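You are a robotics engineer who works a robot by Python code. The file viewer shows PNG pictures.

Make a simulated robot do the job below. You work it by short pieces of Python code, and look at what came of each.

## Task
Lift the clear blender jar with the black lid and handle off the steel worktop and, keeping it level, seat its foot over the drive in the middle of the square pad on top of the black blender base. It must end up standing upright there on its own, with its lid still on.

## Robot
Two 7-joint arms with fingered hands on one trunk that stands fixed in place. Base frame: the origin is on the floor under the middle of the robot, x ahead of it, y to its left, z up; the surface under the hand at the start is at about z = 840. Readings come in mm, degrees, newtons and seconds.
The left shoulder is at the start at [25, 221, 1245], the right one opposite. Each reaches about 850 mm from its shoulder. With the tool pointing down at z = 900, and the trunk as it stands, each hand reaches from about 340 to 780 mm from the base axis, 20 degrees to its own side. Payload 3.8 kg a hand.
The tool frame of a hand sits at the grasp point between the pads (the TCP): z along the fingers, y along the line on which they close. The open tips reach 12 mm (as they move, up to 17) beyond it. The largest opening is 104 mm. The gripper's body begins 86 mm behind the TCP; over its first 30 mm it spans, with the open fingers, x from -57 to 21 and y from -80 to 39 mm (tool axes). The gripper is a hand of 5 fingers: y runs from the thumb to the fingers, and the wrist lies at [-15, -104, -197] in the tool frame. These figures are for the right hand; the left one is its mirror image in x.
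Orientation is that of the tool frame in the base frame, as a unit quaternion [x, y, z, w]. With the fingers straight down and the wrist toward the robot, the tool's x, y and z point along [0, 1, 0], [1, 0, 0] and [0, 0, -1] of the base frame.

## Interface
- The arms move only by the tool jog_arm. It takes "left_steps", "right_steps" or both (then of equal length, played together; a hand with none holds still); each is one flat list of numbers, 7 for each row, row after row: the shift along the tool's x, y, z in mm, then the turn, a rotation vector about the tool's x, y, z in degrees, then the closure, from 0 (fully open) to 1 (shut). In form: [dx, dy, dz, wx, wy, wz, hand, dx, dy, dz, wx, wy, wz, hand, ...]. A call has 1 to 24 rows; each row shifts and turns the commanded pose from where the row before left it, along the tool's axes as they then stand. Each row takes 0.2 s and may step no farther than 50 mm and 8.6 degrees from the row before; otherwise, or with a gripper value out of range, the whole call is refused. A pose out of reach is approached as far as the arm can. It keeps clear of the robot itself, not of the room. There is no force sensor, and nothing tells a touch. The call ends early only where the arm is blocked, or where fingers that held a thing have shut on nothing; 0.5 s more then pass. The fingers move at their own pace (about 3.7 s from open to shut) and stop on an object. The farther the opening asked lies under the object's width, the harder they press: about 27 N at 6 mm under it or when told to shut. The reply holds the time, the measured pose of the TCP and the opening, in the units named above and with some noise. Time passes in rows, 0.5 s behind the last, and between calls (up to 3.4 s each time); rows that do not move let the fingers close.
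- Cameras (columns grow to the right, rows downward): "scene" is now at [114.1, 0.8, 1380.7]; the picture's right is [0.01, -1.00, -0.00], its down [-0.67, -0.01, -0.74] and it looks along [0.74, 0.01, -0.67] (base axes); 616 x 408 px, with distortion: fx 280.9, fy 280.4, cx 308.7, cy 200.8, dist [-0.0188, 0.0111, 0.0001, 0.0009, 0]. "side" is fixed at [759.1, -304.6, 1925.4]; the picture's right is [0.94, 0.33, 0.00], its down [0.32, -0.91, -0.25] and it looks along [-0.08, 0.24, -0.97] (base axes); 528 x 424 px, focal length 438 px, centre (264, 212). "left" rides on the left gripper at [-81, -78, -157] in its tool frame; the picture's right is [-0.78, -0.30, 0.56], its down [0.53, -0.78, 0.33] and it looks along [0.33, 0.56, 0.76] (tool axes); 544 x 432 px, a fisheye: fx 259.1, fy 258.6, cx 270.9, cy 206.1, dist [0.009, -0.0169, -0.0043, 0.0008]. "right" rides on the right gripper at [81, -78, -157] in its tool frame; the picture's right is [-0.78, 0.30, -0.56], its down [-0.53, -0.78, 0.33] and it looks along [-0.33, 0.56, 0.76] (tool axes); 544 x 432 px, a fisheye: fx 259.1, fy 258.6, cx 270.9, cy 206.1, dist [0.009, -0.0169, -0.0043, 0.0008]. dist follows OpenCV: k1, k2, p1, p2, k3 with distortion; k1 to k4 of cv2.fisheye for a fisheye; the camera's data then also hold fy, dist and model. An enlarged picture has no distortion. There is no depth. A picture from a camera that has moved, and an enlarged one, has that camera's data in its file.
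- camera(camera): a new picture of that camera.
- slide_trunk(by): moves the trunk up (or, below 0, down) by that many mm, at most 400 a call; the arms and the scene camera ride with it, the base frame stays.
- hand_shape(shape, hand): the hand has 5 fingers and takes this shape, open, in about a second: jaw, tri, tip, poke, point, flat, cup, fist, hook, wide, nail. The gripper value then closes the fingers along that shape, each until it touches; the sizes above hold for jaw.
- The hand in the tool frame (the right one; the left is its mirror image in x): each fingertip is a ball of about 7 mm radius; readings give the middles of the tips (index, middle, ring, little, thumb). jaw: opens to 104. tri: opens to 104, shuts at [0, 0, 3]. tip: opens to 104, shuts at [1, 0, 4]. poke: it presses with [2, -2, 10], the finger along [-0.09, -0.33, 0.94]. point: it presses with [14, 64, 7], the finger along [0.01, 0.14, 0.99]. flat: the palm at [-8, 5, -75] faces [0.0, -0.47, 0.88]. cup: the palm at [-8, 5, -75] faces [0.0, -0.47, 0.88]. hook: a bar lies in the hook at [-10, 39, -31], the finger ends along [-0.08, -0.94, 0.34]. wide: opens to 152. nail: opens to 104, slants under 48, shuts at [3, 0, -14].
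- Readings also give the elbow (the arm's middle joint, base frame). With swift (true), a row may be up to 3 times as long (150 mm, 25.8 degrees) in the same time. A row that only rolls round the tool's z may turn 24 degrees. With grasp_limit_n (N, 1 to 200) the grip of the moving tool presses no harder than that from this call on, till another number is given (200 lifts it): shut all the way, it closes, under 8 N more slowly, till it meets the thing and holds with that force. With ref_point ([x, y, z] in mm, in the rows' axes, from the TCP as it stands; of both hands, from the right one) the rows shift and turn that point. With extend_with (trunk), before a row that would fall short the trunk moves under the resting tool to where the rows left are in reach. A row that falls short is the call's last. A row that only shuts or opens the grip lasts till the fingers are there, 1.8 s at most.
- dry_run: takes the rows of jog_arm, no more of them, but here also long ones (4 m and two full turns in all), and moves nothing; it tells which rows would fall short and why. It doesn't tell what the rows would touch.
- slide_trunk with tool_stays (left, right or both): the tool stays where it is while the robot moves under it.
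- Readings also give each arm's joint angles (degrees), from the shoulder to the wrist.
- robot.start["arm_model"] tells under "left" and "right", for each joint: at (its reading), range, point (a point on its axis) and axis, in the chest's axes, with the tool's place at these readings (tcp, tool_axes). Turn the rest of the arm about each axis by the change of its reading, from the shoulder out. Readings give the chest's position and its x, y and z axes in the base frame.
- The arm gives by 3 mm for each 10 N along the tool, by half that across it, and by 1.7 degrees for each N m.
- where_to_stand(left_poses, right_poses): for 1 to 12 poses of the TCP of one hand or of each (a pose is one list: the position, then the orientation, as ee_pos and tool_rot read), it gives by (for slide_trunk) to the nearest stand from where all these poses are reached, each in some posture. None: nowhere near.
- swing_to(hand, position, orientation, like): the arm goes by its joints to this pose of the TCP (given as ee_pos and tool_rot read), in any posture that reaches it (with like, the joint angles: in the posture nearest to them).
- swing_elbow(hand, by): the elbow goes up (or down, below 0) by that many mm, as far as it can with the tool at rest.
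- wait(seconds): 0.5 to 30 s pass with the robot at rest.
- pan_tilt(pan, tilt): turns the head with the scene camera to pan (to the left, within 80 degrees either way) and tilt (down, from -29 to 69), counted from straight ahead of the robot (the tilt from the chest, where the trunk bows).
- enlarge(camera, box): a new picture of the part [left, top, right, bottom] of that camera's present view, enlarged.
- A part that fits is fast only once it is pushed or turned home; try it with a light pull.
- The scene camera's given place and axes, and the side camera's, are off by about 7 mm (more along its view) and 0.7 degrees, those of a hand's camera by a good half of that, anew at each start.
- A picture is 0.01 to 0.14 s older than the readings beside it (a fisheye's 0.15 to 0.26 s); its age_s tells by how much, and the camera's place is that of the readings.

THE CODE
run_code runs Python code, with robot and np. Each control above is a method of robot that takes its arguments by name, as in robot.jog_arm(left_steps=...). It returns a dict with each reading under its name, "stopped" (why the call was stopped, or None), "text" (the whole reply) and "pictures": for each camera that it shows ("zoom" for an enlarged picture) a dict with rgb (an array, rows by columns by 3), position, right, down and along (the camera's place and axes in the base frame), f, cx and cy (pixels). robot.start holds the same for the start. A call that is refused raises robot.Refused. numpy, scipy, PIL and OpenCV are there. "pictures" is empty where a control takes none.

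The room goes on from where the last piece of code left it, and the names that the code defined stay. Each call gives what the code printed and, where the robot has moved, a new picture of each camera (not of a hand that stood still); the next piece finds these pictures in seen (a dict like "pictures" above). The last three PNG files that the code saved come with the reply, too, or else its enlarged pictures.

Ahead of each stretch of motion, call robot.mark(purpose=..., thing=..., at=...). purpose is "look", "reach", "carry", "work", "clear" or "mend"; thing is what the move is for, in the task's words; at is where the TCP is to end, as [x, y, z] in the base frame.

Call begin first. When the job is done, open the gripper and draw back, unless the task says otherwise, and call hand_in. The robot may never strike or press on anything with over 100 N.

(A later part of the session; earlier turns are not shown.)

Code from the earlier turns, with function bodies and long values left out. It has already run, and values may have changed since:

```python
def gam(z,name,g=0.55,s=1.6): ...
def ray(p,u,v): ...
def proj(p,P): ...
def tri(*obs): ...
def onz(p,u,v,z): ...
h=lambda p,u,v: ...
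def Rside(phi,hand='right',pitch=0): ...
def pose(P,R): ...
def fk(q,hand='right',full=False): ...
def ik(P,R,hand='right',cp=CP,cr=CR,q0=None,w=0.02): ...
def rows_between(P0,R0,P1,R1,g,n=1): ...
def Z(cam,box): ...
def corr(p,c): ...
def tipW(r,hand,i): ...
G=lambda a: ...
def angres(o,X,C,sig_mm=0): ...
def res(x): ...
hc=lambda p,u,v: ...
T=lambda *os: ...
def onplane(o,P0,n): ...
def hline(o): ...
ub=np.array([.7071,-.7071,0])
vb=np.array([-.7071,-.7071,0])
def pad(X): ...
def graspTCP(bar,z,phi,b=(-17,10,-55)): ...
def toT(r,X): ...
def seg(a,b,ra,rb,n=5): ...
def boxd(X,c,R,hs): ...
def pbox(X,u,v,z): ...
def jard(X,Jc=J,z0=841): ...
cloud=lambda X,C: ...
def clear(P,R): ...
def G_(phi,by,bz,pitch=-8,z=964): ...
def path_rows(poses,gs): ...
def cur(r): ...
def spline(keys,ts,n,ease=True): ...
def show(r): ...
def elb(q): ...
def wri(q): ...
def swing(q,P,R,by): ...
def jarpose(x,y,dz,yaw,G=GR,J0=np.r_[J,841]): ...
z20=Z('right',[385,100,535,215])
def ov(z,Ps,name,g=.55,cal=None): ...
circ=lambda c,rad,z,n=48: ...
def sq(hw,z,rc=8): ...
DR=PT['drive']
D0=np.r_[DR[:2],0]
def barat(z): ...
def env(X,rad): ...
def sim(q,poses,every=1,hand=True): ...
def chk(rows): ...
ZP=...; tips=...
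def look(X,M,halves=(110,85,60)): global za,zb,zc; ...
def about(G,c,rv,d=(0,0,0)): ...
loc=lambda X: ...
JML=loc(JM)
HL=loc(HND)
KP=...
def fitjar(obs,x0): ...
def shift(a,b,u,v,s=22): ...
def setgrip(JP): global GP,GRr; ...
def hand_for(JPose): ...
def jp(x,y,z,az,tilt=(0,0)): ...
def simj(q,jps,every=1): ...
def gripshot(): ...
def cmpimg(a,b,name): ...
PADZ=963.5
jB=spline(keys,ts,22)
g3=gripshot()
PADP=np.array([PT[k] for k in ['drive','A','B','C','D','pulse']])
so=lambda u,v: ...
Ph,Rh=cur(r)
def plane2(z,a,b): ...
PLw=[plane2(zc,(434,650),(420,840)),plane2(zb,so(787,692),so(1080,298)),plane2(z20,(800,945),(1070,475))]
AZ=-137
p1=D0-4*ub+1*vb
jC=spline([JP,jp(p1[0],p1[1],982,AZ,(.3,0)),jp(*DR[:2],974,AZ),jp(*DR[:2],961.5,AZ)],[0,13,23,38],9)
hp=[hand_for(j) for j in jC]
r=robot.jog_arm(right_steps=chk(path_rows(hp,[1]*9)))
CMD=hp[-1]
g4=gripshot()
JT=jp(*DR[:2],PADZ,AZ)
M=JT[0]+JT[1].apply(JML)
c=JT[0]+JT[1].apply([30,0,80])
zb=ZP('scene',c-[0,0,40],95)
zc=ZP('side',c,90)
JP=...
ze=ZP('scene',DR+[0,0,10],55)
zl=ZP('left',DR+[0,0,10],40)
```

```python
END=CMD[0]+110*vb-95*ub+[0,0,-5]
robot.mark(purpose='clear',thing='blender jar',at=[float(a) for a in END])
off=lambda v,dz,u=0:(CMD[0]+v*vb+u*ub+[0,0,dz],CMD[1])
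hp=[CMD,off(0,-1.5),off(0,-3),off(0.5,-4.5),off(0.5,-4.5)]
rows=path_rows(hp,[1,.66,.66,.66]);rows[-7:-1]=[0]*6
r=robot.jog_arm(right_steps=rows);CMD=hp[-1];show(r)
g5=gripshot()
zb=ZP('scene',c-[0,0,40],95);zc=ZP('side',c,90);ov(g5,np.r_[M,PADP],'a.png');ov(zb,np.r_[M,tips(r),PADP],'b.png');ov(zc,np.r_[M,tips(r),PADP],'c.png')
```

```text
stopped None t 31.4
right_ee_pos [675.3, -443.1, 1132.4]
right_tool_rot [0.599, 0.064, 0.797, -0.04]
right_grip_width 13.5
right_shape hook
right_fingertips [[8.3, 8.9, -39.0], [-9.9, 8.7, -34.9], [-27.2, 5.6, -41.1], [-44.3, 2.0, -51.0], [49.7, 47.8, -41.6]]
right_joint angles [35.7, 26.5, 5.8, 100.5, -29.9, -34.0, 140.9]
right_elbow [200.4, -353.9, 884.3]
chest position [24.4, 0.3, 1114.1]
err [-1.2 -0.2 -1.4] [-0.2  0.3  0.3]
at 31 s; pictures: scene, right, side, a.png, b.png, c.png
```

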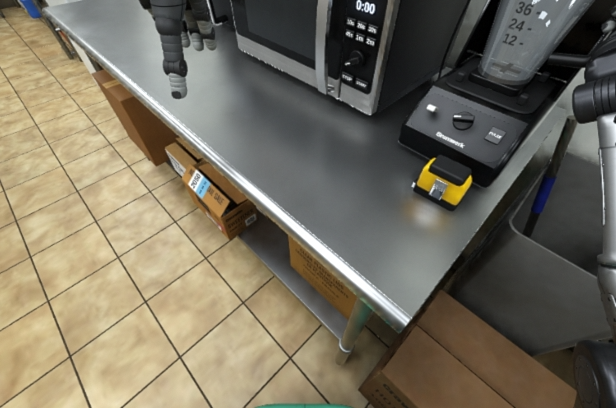

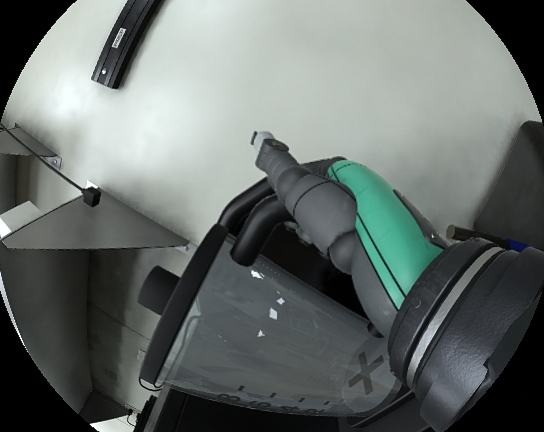

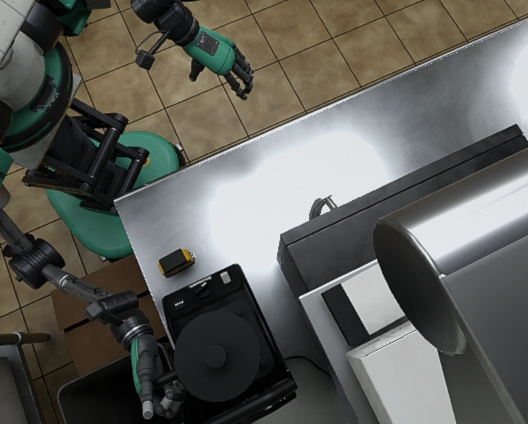

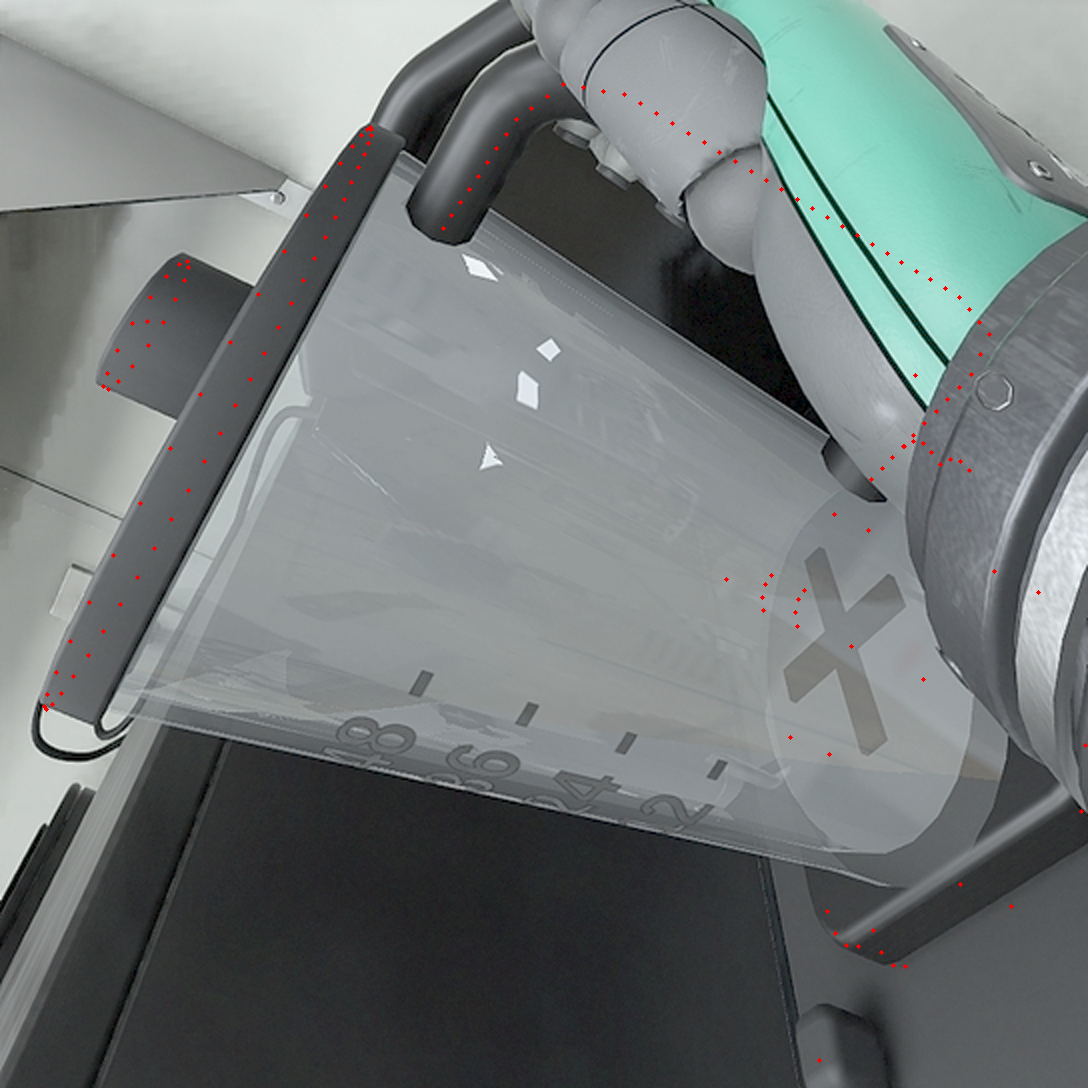

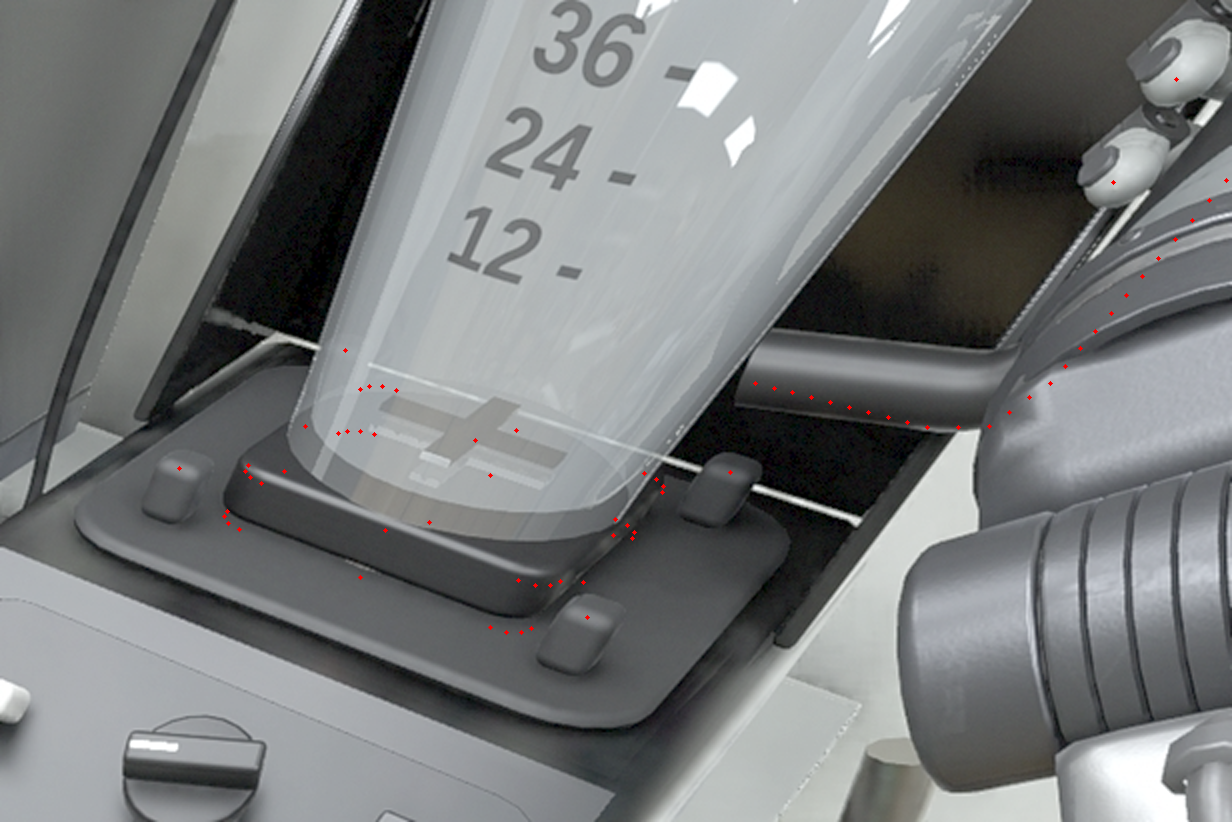

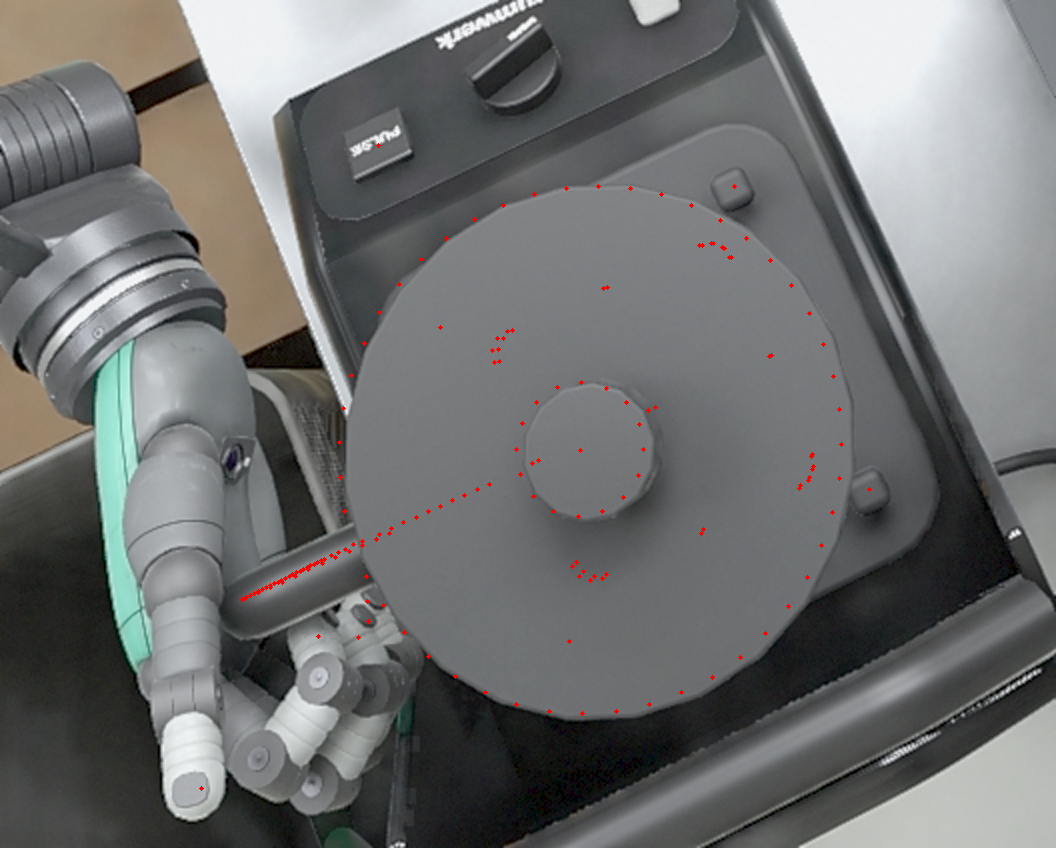

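```python
print([pad(t) for t in tips(r)], pad(onz(*hc(zc,245,610),1145)))
steps=[(3,-.5,0,.62),(9,-1,.5,.55),(18,-1,1.5,.5),(30,-1,3,.45),(45,-1,3,.4),(62,-1,2,.3),(80,0,-6,.15),(95,0,-22,0),(105,0,-44,0),(109,0,-66,0),(110,0,-85,0),(110,0,-95,0)]
hp=[CMD]+[off(v,dz,u) for v,dz,u,g in steps]
q=sim(np.array(r['right_joint angles']),hp[1:],3)
robot.mark(purpose='clear',thing='blender jar',at=[float(a) for a in hp[-1][0]])
r=robot.jog_arm(right_steps=chk(path_rows(hp,[s[3] for s in steps])));CMD=hp[-1];show(r)
za=ZP('right',c+[0,0,30],105);zb=ZP('scene',c-[0,0,40],95);zc=ZP('side',c,90);ov(za,np.r_[M,PADP],'a.png');ov(zb,np.r_[M,PADP],'b.png');ov(zc,np.r_[M,PADP],'c.png')
```

```text
[array([  14.8,   98.1, 1130.2]), array([  20.7,   91.4, 1113.8]), array([  18.3,   91.1, 1095.3]), array([  13.3,   93.4, 1076. ]), array([  35.8,  131.3, 1171.3])] [  -0.9  110.5 1145. ]
[ 674. -445. 1133.] [ 35.  26.   6. 101. -30. -34. 141.] 0.0 [ 200. -352.  882.] [119, 98, 45] [392, 264, 50, 113, 162, 386, 475, 436]
[ 657. -466. 1133.] [ 32.  30.   9. 103. -26. -33. 141.] 0.0 [ 182. -368.  883.] [136, 117, 64] [419, 291, 64, 127, 167, 404, 501, 462]
[ 616. -495. 1134.] [ 23.  35.  16. 109. -19. -33. 141.] 0.0 [ 142. -393.  883.] [171, 154, 100] [467, 341, 101, 156, 185, 429, 545, 508]
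[ 553. -473. 1134.] [ 10.  33.  24. 124. -16. -37. 140.] 0.0 [  88. -388.  868.] [190, 173, 131] [491, 370, 129, 173, 198, 413, 555, 525]
[ 532. -453. 1134.] [  6.  31.  24. 130. -17. -40. 139.] 0.0 [  72. -379.  861.] [190, 174, 142] [491, 371, 133, 174, 199, 399, 550, 523]
max step 24.2 0.0
stopped None t 34.9
right_ee_pos [533.4, -451.8, 1133.1]
right_tool_rot [0.599, 0.062, 0.797, -0.04]
right_grip_width 39.7
right_shape hook
right_fingertips [[7.5, 32.9, -16.0], [-9.8, 35.9, -10.6], [-27.4, 30.1, -17.1], [-47.5, 21.0, -30.3], [48.1, 47.9, -42.1]]
right_joint angles [6.9, 30.5, 23.8, 130.0, -17.0, -40.0, 138.5]
right_elbow [73.9, -382.0, 859.5]
chest position [24.6, 1.0, 1113.6]
err [ 1.9  1.7 -0.7] [-0.   0.3  0.1]
at 35 s; pictures: scene, right, side, a.png, b.png, c.png
```

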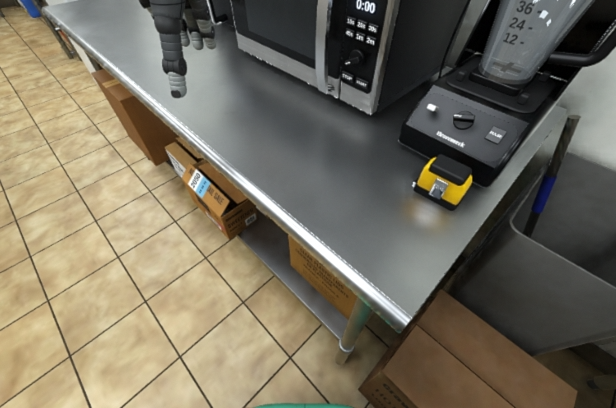

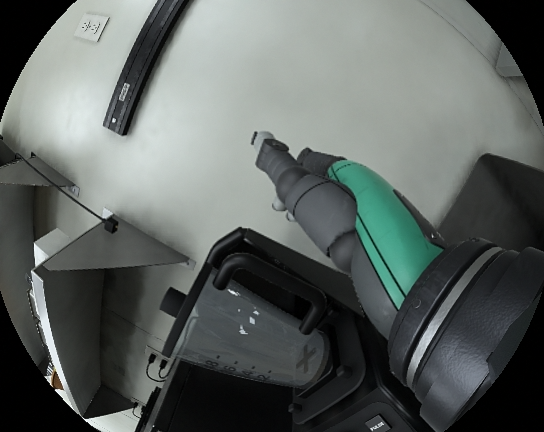

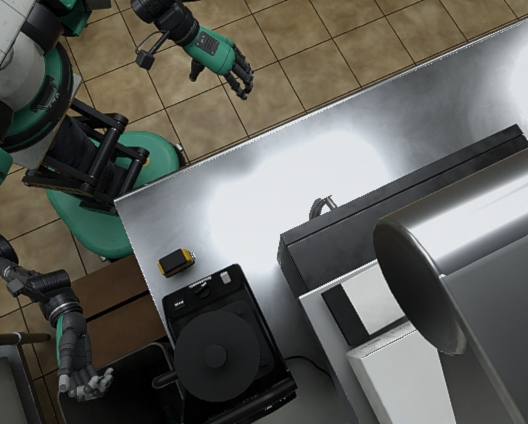

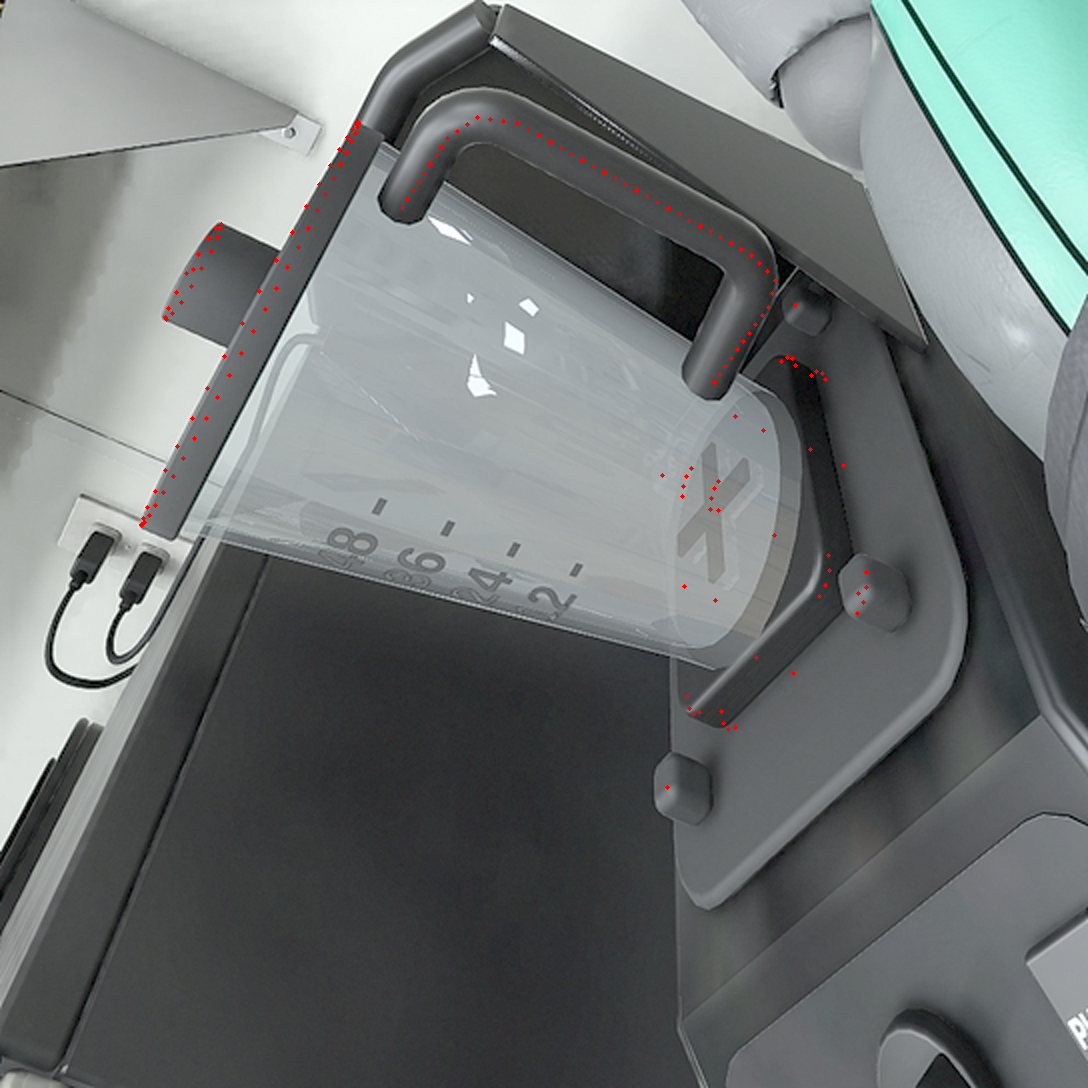

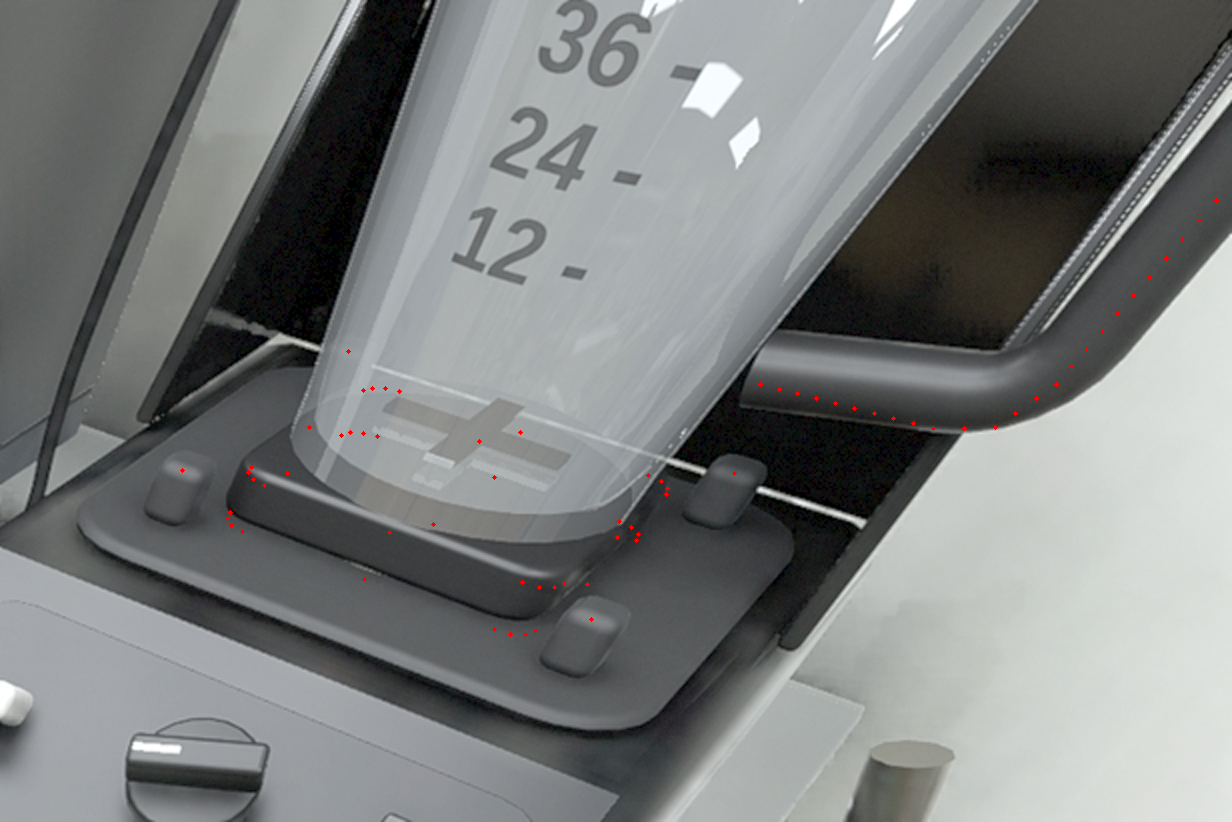

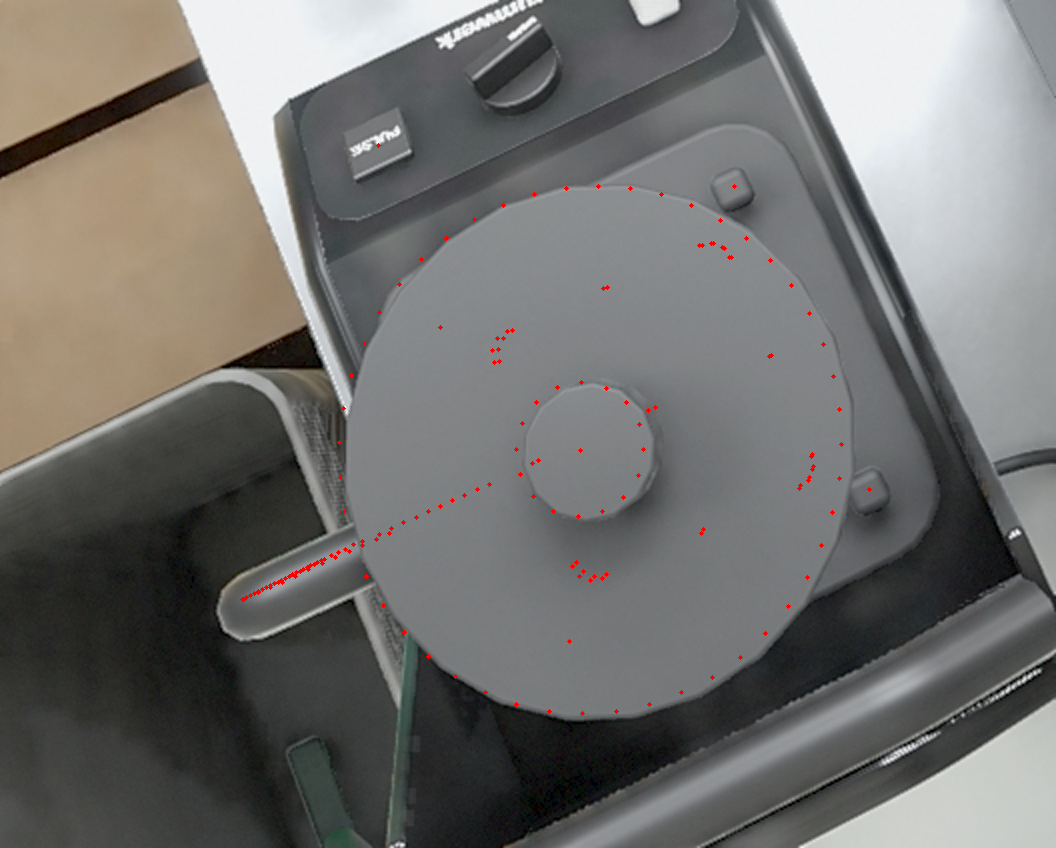

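Request:
hand_in()

```text
Handed in.
```

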